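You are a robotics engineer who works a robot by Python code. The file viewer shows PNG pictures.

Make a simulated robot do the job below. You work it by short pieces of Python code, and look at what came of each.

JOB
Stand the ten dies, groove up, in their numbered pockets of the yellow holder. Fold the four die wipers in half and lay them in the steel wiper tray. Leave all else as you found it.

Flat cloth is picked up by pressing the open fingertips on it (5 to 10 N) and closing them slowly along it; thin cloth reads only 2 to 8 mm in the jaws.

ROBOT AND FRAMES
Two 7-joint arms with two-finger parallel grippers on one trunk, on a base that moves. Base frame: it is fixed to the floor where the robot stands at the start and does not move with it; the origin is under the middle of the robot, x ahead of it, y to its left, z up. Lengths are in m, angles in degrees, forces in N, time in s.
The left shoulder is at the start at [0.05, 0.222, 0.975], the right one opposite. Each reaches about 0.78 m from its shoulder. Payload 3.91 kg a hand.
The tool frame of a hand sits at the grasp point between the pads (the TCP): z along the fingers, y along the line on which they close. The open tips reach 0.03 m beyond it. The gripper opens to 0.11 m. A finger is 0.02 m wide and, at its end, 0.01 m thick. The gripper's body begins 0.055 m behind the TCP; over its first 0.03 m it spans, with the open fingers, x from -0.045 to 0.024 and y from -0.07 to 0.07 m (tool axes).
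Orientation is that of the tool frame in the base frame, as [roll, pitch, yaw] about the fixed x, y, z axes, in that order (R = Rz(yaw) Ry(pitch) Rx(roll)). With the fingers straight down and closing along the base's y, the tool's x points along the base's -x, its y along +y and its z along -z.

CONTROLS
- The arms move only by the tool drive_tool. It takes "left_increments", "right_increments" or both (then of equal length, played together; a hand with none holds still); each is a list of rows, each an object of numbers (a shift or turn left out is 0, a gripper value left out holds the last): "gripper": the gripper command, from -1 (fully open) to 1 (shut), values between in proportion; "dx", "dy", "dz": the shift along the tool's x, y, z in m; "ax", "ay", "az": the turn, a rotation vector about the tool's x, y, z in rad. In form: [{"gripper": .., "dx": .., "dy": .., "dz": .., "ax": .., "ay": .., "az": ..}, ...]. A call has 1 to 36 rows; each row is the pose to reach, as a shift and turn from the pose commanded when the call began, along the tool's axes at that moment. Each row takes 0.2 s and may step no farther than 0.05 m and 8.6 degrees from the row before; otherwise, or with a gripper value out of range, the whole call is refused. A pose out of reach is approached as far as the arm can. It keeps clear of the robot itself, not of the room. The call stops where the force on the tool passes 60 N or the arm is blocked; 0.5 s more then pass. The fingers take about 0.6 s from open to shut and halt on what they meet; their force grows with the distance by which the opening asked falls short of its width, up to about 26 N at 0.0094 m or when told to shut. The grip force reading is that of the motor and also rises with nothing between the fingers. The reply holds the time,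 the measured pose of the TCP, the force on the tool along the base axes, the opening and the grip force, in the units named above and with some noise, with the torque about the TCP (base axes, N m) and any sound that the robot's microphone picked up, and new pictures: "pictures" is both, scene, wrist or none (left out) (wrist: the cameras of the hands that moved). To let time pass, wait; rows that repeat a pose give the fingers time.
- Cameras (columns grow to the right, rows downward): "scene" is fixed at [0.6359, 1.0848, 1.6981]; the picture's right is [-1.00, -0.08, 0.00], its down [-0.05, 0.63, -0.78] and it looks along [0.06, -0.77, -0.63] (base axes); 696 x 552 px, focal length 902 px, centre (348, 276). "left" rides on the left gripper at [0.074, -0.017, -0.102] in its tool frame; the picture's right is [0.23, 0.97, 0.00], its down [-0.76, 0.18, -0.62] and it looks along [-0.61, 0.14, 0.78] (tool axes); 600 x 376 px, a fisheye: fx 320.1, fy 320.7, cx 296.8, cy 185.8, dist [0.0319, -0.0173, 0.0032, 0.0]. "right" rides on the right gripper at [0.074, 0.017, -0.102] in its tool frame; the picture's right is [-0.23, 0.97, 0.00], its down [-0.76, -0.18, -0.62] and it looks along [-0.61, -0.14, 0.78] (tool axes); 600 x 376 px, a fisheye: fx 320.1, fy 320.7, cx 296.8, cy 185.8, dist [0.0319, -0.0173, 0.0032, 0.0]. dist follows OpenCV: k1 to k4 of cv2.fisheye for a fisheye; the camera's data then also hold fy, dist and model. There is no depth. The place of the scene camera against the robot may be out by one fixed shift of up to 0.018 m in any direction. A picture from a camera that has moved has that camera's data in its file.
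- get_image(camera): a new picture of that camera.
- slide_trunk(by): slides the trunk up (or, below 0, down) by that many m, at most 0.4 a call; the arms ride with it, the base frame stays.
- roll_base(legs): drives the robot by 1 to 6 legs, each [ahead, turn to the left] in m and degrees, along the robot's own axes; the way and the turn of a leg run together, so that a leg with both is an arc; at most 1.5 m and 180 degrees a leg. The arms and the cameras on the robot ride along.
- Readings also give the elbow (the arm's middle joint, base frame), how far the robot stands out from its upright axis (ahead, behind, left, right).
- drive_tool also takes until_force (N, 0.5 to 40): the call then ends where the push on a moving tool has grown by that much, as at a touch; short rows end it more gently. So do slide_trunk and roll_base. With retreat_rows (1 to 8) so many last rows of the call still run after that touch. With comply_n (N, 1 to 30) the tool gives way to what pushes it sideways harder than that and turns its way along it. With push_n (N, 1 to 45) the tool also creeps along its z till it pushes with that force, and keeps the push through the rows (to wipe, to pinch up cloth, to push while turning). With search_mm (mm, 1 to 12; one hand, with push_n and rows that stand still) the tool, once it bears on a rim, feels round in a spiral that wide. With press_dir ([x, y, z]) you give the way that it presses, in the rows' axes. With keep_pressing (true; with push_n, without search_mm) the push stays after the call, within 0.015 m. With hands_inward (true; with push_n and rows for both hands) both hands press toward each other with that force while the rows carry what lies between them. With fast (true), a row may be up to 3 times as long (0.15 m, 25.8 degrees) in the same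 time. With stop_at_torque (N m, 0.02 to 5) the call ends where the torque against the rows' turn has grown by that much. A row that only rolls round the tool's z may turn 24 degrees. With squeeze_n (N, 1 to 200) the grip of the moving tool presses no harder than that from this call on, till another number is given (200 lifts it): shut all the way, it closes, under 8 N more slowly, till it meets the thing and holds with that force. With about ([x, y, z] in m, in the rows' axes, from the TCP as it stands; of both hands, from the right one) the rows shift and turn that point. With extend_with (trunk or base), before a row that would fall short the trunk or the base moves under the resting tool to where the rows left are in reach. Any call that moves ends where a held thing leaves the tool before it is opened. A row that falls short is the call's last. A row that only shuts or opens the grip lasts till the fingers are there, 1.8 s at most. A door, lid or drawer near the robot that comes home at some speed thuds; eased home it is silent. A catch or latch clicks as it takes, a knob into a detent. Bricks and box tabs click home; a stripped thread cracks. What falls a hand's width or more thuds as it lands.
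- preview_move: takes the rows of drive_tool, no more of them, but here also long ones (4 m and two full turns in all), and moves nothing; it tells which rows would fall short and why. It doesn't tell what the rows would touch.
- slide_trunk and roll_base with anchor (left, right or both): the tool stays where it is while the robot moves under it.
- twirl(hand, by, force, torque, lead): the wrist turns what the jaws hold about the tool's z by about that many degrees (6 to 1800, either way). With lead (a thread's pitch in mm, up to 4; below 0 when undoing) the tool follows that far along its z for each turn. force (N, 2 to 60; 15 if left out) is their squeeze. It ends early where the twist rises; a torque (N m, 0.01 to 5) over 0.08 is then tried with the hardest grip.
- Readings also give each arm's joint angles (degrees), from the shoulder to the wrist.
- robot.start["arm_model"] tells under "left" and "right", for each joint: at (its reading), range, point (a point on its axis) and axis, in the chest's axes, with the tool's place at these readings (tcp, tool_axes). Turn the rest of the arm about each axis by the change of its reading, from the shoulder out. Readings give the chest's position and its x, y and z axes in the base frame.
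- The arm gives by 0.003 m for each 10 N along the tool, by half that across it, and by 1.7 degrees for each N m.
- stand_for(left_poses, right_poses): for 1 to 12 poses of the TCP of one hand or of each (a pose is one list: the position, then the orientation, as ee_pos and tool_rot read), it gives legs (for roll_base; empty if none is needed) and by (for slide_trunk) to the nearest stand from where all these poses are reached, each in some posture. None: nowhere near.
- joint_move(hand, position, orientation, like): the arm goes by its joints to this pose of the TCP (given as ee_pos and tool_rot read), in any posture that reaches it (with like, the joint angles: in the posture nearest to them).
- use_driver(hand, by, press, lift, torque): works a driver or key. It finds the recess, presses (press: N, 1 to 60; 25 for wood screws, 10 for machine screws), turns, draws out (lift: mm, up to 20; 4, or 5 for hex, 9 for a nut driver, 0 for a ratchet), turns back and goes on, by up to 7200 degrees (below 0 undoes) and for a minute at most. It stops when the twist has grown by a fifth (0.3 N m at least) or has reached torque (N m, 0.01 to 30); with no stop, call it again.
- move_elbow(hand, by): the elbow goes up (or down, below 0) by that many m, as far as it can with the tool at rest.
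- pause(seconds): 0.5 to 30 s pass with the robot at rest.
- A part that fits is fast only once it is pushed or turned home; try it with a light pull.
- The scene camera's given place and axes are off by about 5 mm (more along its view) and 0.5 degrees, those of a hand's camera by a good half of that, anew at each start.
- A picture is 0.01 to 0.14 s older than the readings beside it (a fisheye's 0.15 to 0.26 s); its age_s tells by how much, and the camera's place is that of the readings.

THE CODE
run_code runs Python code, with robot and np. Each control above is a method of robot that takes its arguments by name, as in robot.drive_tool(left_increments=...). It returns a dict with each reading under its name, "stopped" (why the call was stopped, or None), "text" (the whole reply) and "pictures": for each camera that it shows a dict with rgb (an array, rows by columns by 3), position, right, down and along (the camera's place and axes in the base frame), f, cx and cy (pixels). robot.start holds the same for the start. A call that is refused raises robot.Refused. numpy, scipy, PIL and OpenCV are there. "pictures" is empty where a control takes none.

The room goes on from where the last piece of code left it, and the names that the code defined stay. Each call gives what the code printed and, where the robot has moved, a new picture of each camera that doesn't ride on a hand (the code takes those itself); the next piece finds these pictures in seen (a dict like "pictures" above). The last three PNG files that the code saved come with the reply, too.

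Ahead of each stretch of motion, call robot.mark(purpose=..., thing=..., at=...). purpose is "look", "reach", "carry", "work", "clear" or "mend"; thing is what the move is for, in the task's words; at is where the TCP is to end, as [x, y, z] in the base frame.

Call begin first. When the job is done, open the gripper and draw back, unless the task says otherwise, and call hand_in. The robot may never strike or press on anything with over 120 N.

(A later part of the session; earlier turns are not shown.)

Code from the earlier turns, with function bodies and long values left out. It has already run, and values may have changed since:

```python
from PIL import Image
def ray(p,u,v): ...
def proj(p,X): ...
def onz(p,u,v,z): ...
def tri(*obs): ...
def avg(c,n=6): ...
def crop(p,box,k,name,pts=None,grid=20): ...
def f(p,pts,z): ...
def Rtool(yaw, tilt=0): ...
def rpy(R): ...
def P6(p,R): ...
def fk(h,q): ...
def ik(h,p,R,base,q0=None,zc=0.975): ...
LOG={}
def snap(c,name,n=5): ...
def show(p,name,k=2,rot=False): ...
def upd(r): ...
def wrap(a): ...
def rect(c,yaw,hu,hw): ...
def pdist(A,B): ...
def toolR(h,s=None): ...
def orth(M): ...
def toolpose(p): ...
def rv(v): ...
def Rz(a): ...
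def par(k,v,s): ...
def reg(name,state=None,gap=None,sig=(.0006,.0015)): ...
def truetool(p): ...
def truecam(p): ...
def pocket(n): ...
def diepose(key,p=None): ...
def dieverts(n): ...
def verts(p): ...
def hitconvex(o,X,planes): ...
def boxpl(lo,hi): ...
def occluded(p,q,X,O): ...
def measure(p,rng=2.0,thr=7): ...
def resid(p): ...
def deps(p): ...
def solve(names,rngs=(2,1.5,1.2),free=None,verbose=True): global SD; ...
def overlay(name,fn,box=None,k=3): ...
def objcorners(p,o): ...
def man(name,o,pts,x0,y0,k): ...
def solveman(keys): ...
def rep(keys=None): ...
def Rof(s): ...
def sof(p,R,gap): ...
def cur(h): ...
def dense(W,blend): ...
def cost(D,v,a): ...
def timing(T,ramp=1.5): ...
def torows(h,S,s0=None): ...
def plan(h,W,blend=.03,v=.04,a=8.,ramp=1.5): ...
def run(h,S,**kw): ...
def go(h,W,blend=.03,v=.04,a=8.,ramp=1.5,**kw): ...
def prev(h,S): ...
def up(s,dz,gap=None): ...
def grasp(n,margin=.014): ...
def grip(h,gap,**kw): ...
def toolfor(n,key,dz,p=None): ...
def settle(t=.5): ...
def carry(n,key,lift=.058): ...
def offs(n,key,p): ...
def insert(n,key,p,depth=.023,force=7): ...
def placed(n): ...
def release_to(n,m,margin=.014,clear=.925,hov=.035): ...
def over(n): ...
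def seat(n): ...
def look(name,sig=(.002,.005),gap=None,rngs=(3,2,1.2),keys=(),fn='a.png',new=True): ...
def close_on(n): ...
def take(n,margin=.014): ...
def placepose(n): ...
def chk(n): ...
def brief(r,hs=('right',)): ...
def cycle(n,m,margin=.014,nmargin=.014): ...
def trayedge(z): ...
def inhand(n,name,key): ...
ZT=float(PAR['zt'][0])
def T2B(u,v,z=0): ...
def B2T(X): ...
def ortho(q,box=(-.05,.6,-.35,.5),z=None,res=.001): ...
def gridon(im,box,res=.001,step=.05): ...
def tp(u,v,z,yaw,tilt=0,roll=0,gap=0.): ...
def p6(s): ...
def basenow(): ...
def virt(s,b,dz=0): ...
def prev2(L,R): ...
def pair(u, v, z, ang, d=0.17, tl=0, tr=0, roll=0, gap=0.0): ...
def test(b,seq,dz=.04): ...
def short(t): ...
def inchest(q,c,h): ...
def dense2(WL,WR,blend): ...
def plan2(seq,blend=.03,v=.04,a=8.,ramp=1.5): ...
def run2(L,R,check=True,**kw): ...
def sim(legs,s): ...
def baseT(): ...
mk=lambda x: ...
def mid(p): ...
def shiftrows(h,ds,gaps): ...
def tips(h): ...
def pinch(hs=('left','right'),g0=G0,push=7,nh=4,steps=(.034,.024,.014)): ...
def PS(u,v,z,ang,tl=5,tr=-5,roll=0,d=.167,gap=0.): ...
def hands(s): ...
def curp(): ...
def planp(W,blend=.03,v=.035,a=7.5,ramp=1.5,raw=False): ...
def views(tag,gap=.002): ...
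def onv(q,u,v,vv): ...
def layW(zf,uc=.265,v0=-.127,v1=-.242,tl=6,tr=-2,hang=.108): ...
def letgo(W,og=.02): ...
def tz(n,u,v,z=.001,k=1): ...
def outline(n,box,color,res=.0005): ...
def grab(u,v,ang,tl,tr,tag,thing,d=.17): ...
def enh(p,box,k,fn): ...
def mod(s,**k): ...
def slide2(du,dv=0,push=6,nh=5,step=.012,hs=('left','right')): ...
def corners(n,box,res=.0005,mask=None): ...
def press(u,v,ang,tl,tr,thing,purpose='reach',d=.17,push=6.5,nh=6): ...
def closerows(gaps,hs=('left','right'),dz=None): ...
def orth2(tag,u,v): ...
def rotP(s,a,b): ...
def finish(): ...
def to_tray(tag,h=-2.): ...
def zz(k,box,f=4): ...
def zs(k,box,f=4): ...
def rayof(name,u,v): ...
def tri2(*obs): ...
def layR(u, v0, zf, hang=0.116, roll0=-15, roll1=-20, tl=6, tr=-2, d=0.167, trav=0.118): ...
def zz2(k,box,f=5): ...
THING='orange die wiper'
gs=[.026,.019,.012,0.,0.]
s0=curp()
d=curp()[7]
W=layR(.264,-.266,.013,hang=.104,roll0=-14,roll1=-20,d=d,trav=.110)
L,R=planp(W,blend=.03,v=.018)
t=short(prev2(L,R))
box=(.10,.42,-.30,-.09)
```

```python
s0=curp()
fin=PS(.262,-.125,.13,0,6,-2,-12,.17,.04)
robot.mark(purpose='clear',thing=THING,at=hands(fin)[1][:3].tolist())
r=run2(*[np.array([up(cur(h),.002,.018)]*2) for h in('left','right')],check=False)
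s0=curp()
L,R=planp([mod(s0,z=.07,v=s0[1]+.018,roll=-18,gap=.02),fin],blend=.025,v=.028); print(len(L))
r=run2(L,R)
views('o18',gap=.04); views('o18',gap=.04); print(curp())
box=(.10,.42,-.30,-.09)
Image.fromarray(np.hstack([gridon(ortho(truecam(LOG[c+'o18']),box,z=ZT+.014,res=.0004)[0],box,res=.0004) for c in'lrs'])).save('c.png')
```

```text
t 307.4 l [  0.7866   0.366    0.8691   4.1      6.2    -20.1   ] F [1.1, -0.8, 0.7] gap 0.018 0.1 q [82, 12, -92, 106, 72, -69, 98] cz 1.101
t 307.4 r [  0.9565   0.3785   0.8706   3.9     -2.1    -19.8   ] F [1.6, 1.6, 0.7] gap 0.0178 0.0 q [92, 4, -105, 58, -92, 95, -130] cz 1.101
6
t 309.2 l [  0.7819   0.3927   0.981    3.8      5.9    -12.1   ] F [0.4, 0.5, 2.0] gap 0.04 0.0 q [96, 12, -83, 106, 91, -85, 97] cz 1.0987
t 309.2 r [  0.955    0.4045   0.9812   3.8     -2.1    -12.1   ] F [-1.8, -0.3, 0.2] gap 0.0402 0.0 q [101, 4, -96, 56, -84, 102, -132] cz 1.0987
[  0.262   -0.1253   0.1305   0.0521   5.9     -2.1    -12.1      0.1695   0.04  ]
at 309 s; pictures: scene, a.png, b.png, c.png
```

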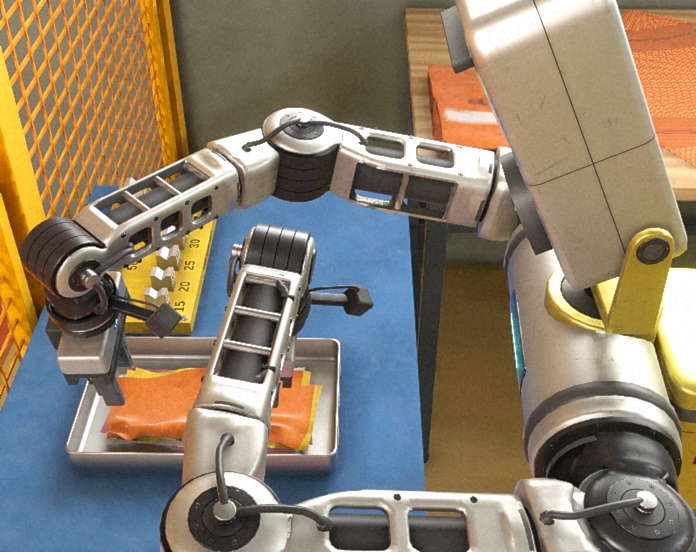

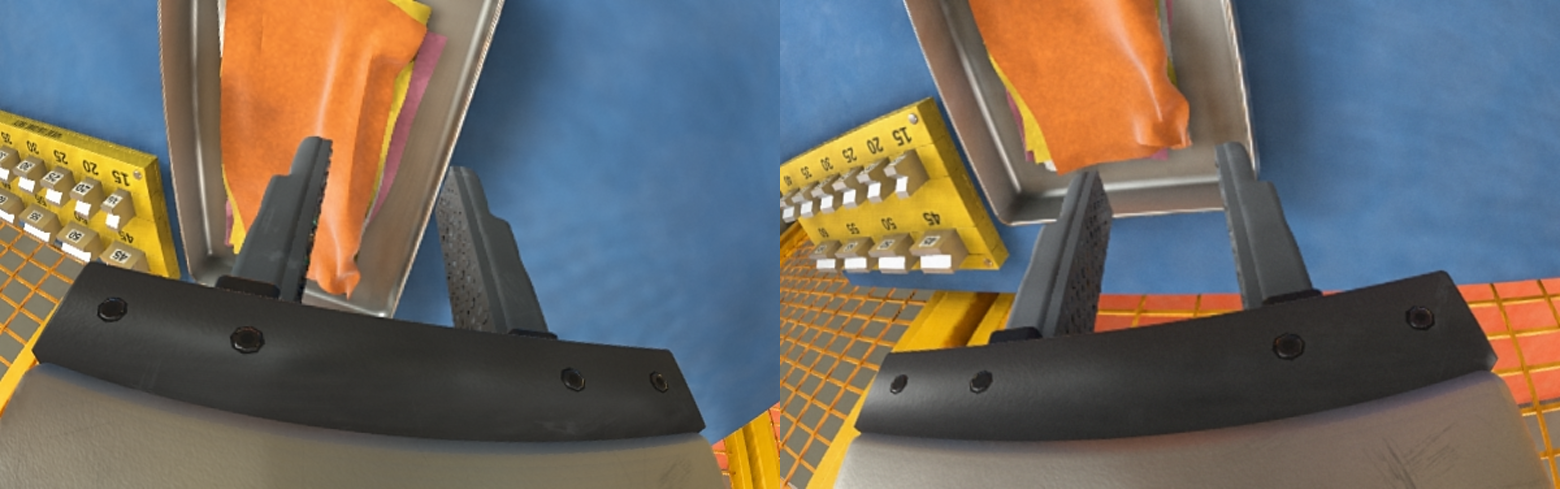

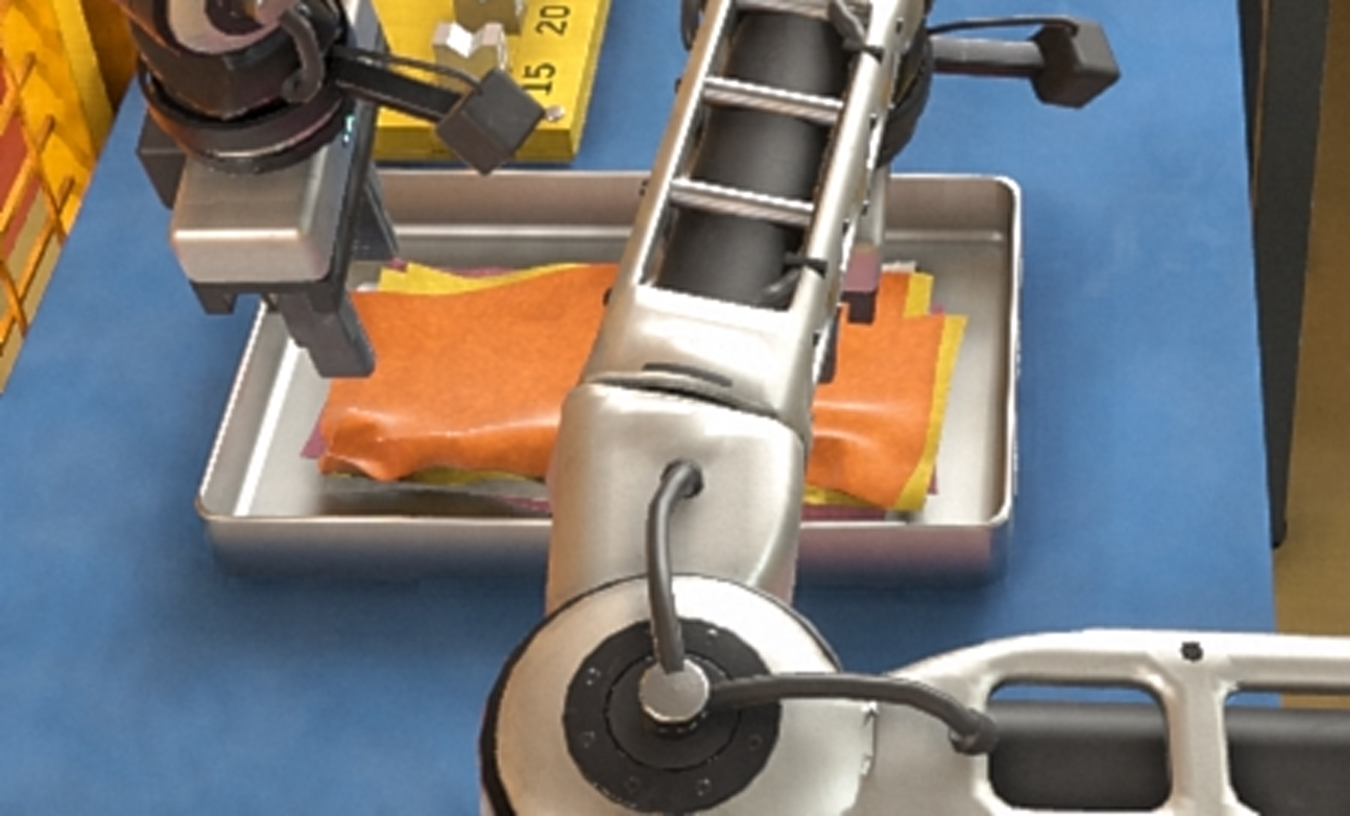

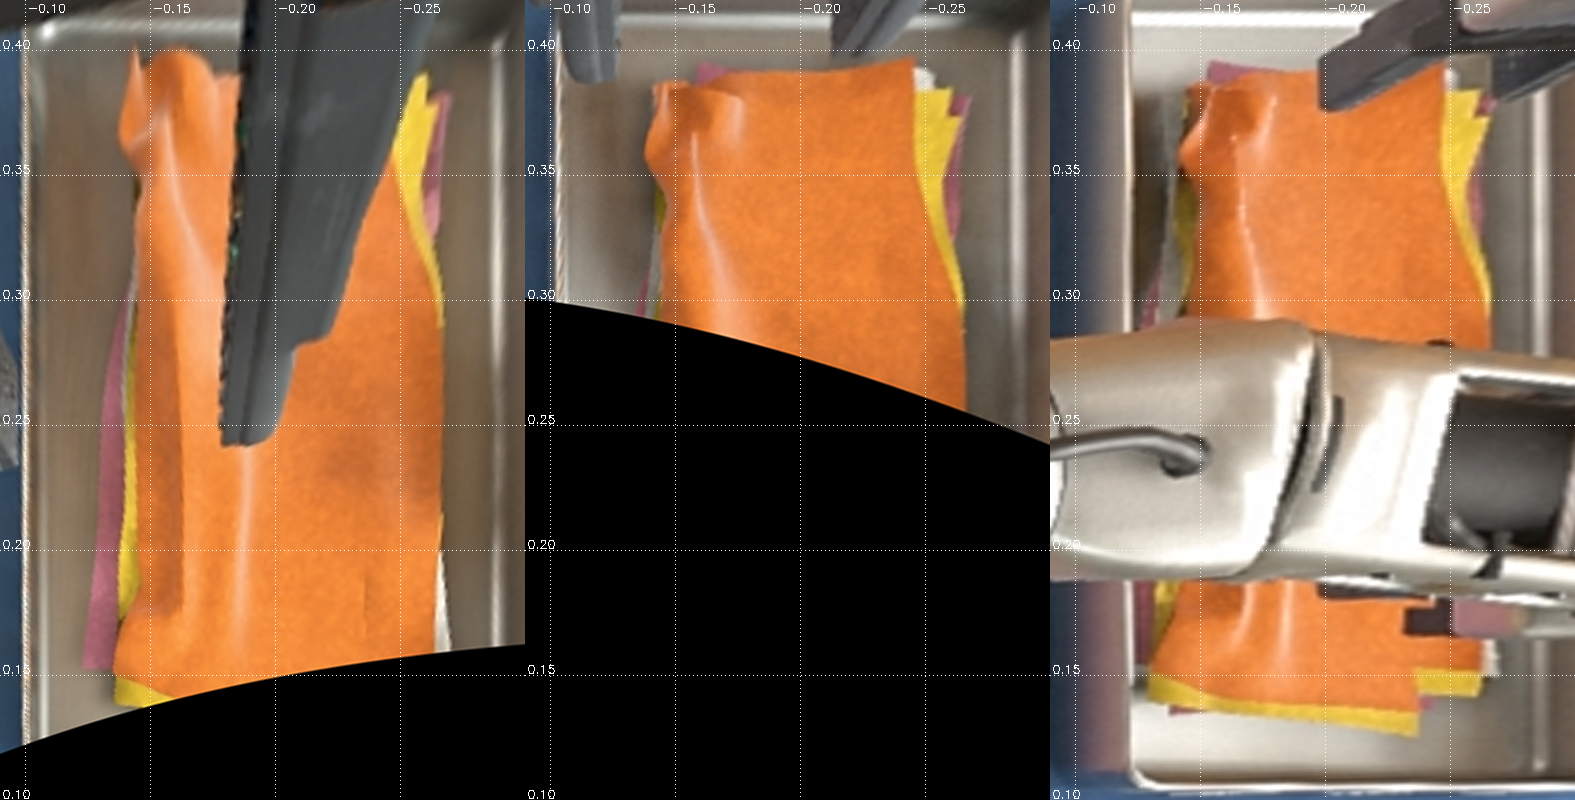

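```python
for c in('left','right','scene'):
    ims=[]
    for i in range(5): snap(c,'tmpacc'); ims.append(LOG['tmpacc']['rgb'].astype(float))
    LOG[c[0]+'o18']['rgb']=np.mean(ims,0).astype(np.uint8)
Image.fromarray(np.hstack([zs('lo18',(220,150,310,240),7),zs('ro18',(245,50,335,140),7),zs('so18',(85,380,175,470),7)])).save('a.png')
rows=[]
box=(.28,.42,-.22,-.10)
for z in (.014,.022,.030,.038):
    rows.append(np.vstack([gridon(ortho(truecam(LOG[c+'o18']),box,z=ZT+z,res=.0004)[0],box,res=.0004) for c in'lrs']))
Image.fromarray(np.hstack(rows)).save('c.png')
```

```text
at 309 s; pictures: a.png, c.png
```

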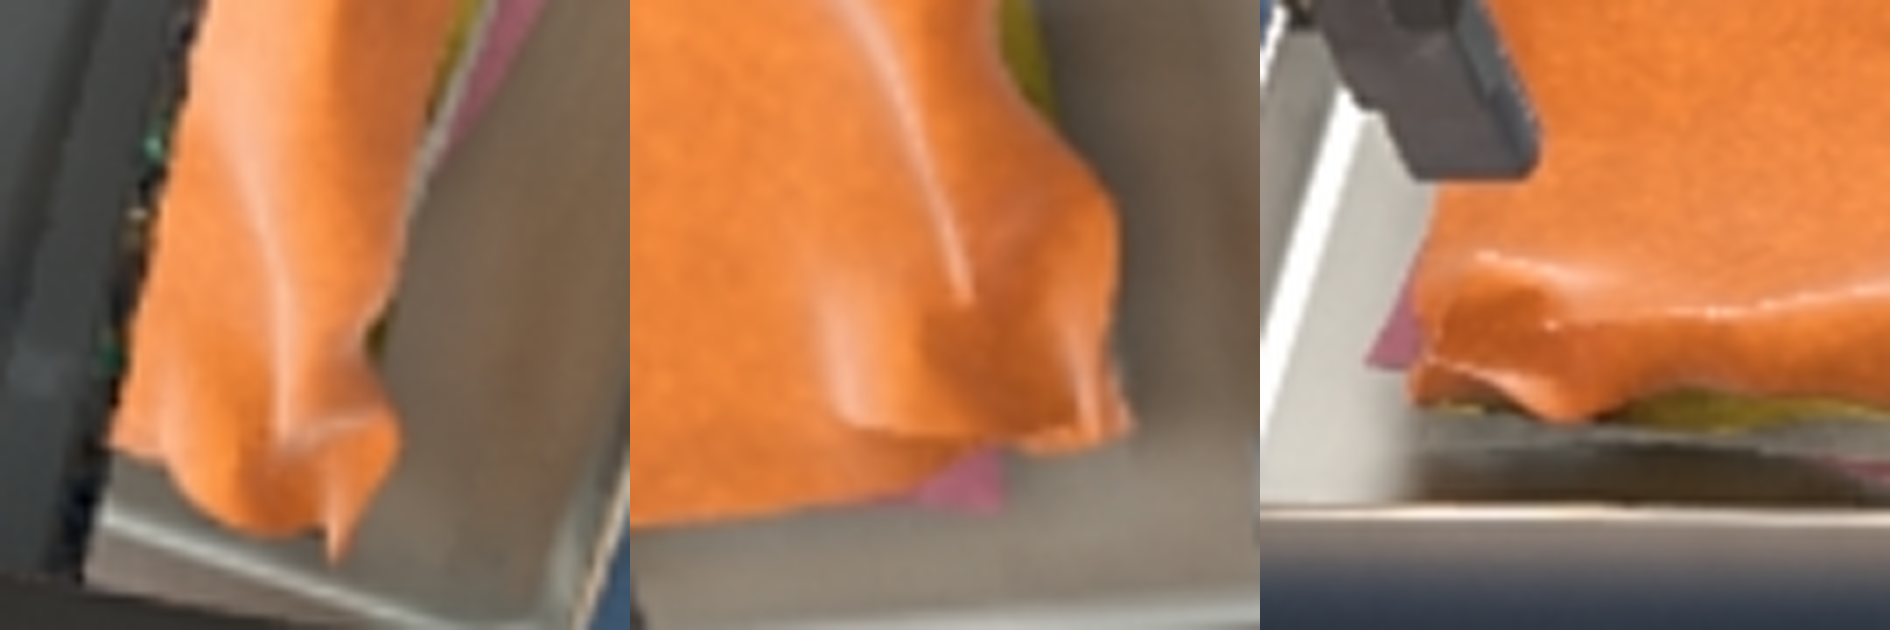

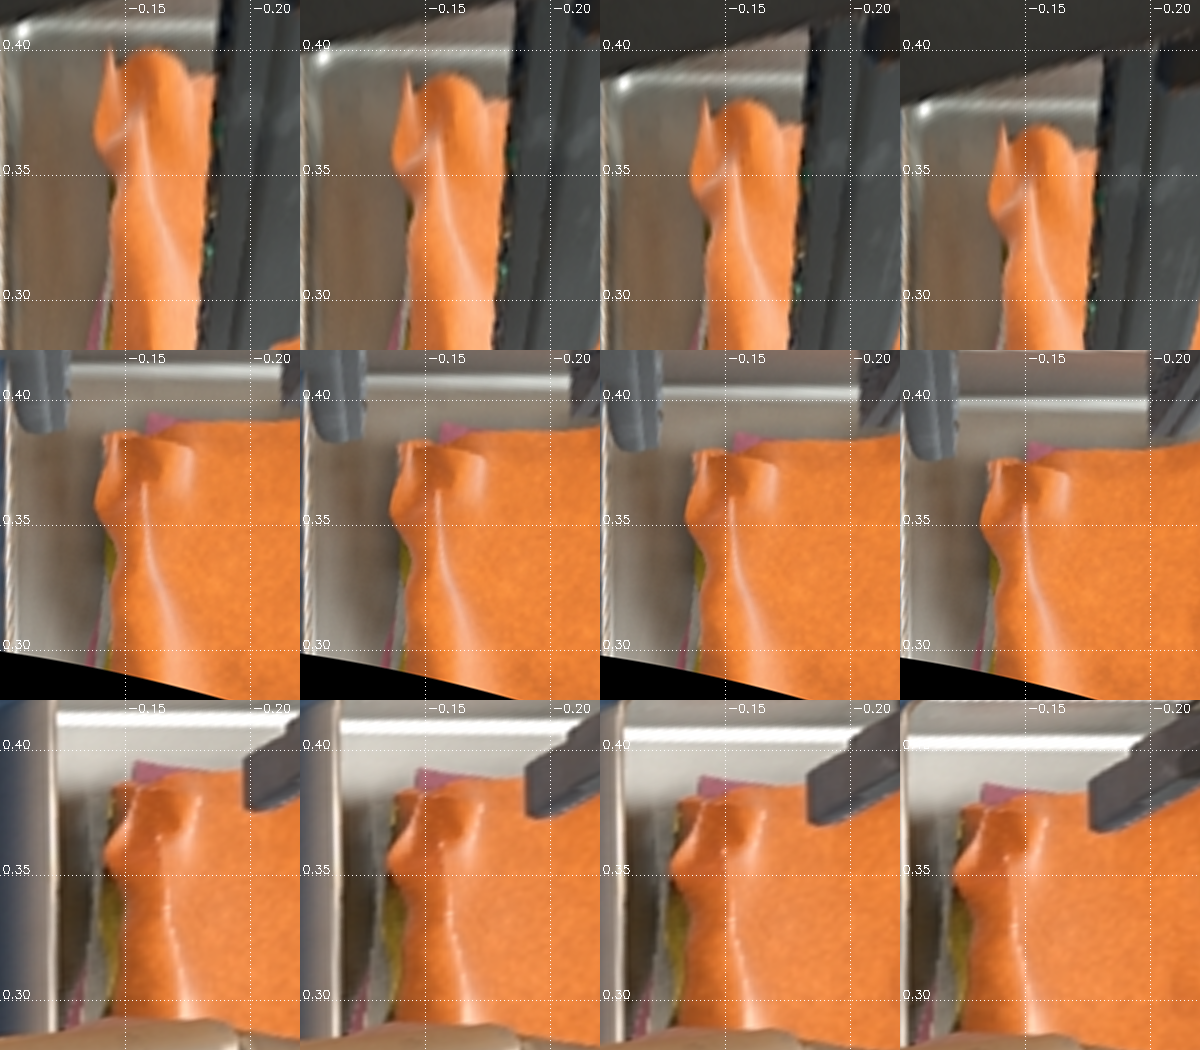

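```python
le=tp(.11,.16,ZT+.22,0,0,0,.10); re=tp(.13,-.34,ZT+.22,0,0,0,.10)
L,R=plan2([(le,re)],v=.04); t=prev2(L,R); print(len(L),short(t))
dmin=min(np.linalg.norm(a[:3]-b[:3]) for a,b in zip(L,R)); print('min hand distance',dmin)
if short(t)=='OK' and dmin>.16:
    robot.mark(purpose='clear',thing=THING,at=re[:3].tolist())
    r=run2(L,R)
    views('end',gap=.10); views('end',gap=.10)
    ims=[]
    for i in range(6): snap('scene','tmpacc'); ims.append(LOG['tmpacc']['rgb'].astype(float))
    LOG['send']['rgb']=np.mean(ims,0).astype(np.uint8)
    Image.fromarray(zs('send',(50,160,360,490),4)).save('b.png')
    Image.fromarray(np.hstack([LOG['s0']['rgb'],LOG['send']['rgb']])).save('c.png')
```

```text
10 OK
min hand distance 0.16783013185214482
t 311.7 l [0.6989 0.6673 1.0422 3.9    0.1    0.3   ] F [1.6, -0.5, 0.2] gap 0.1008 0.1 q [102, 62, -71, 134, 116, -107, 80] cz 1.1021
t 311.7 r [ 0.7526  0.1692  1.0413  3.9     0.1    -0.1   ] F [0.3, 3.5, 0.1] gap 0.1002 0.0 q [110, 72, -85, 124, -70, 107, -127] cz 1.1021
at 312 s; pictures: scene, a.png, b.png, c.png
```

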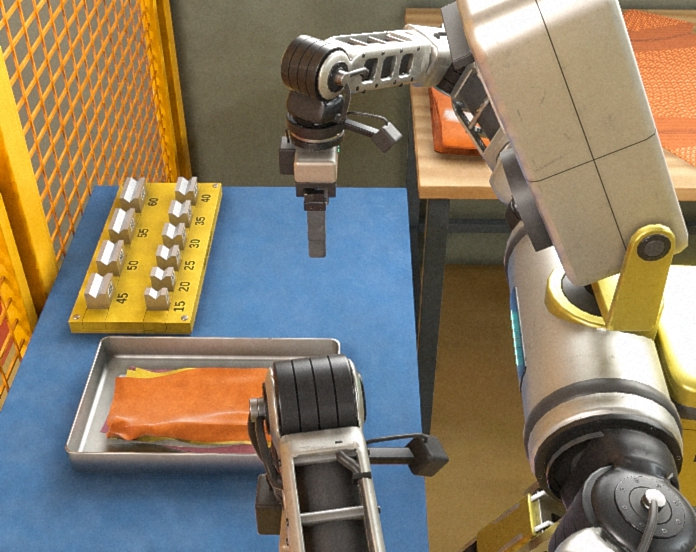

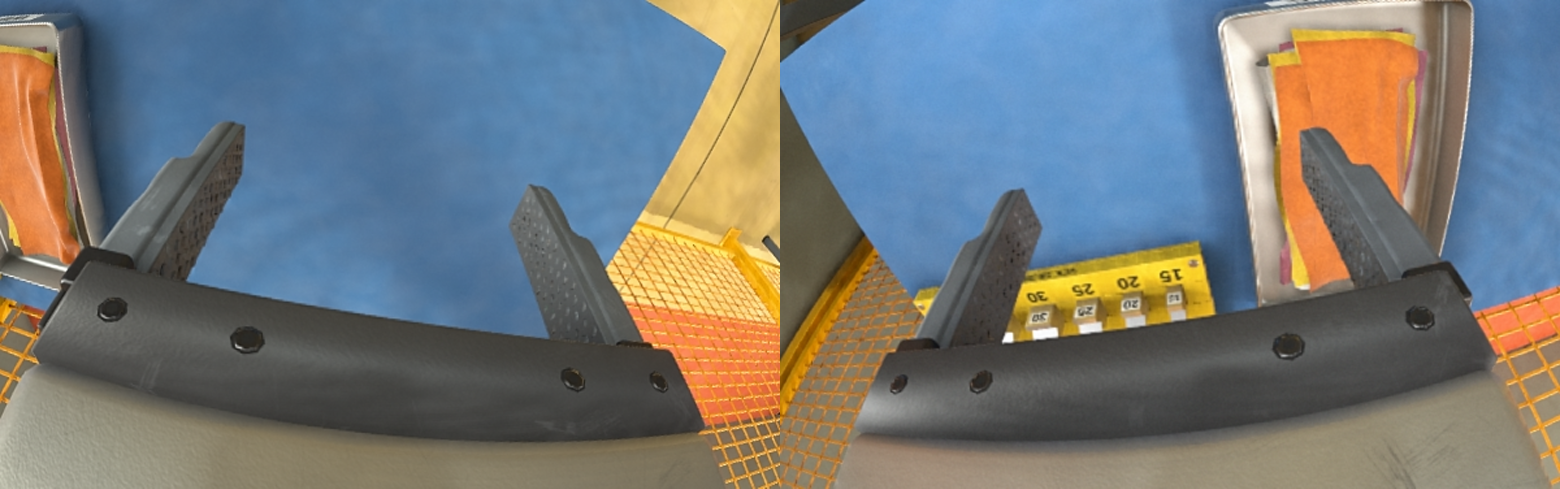

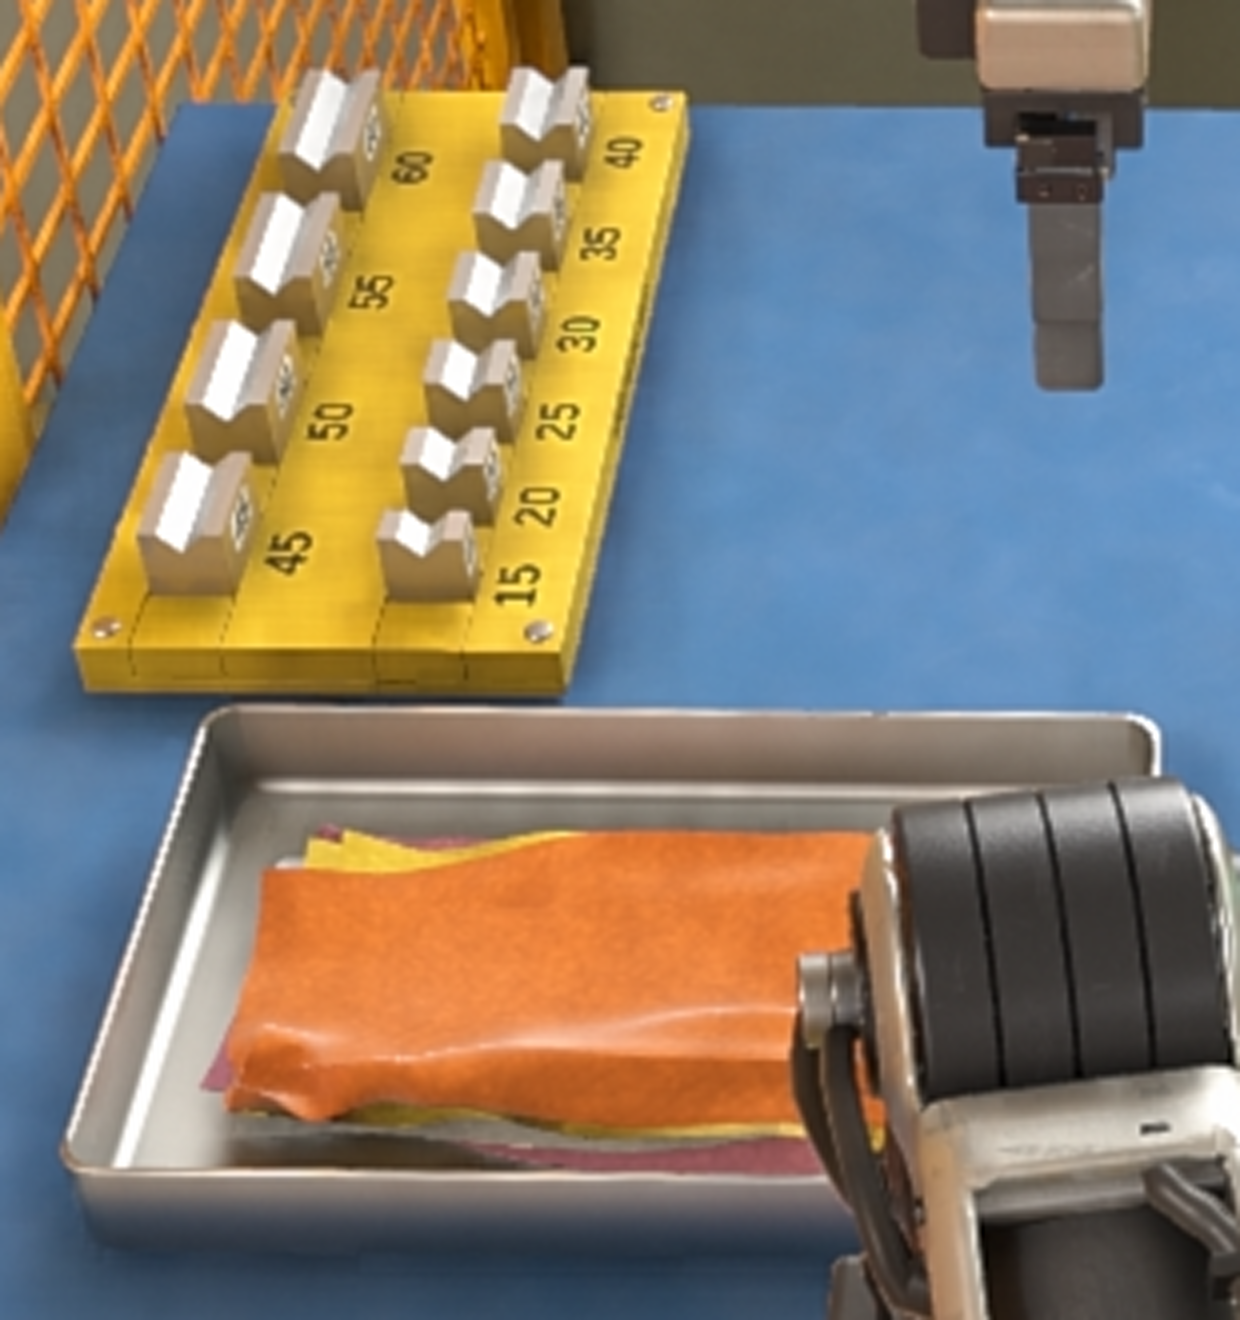

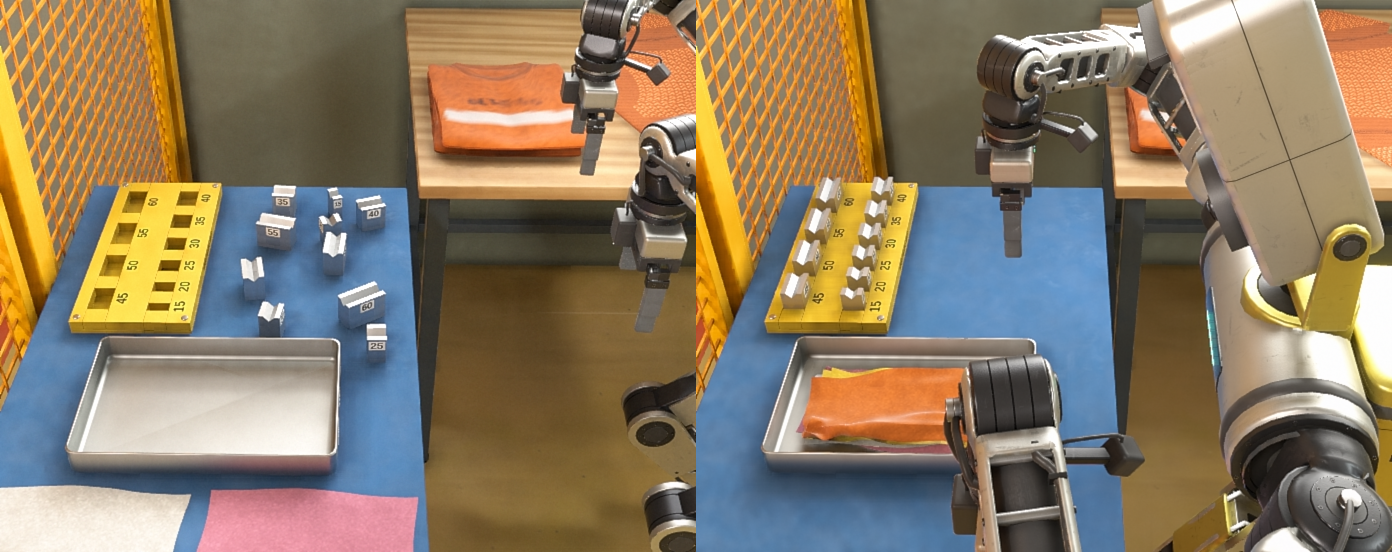

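Request:
hand_in()

```text
Handed in.
```

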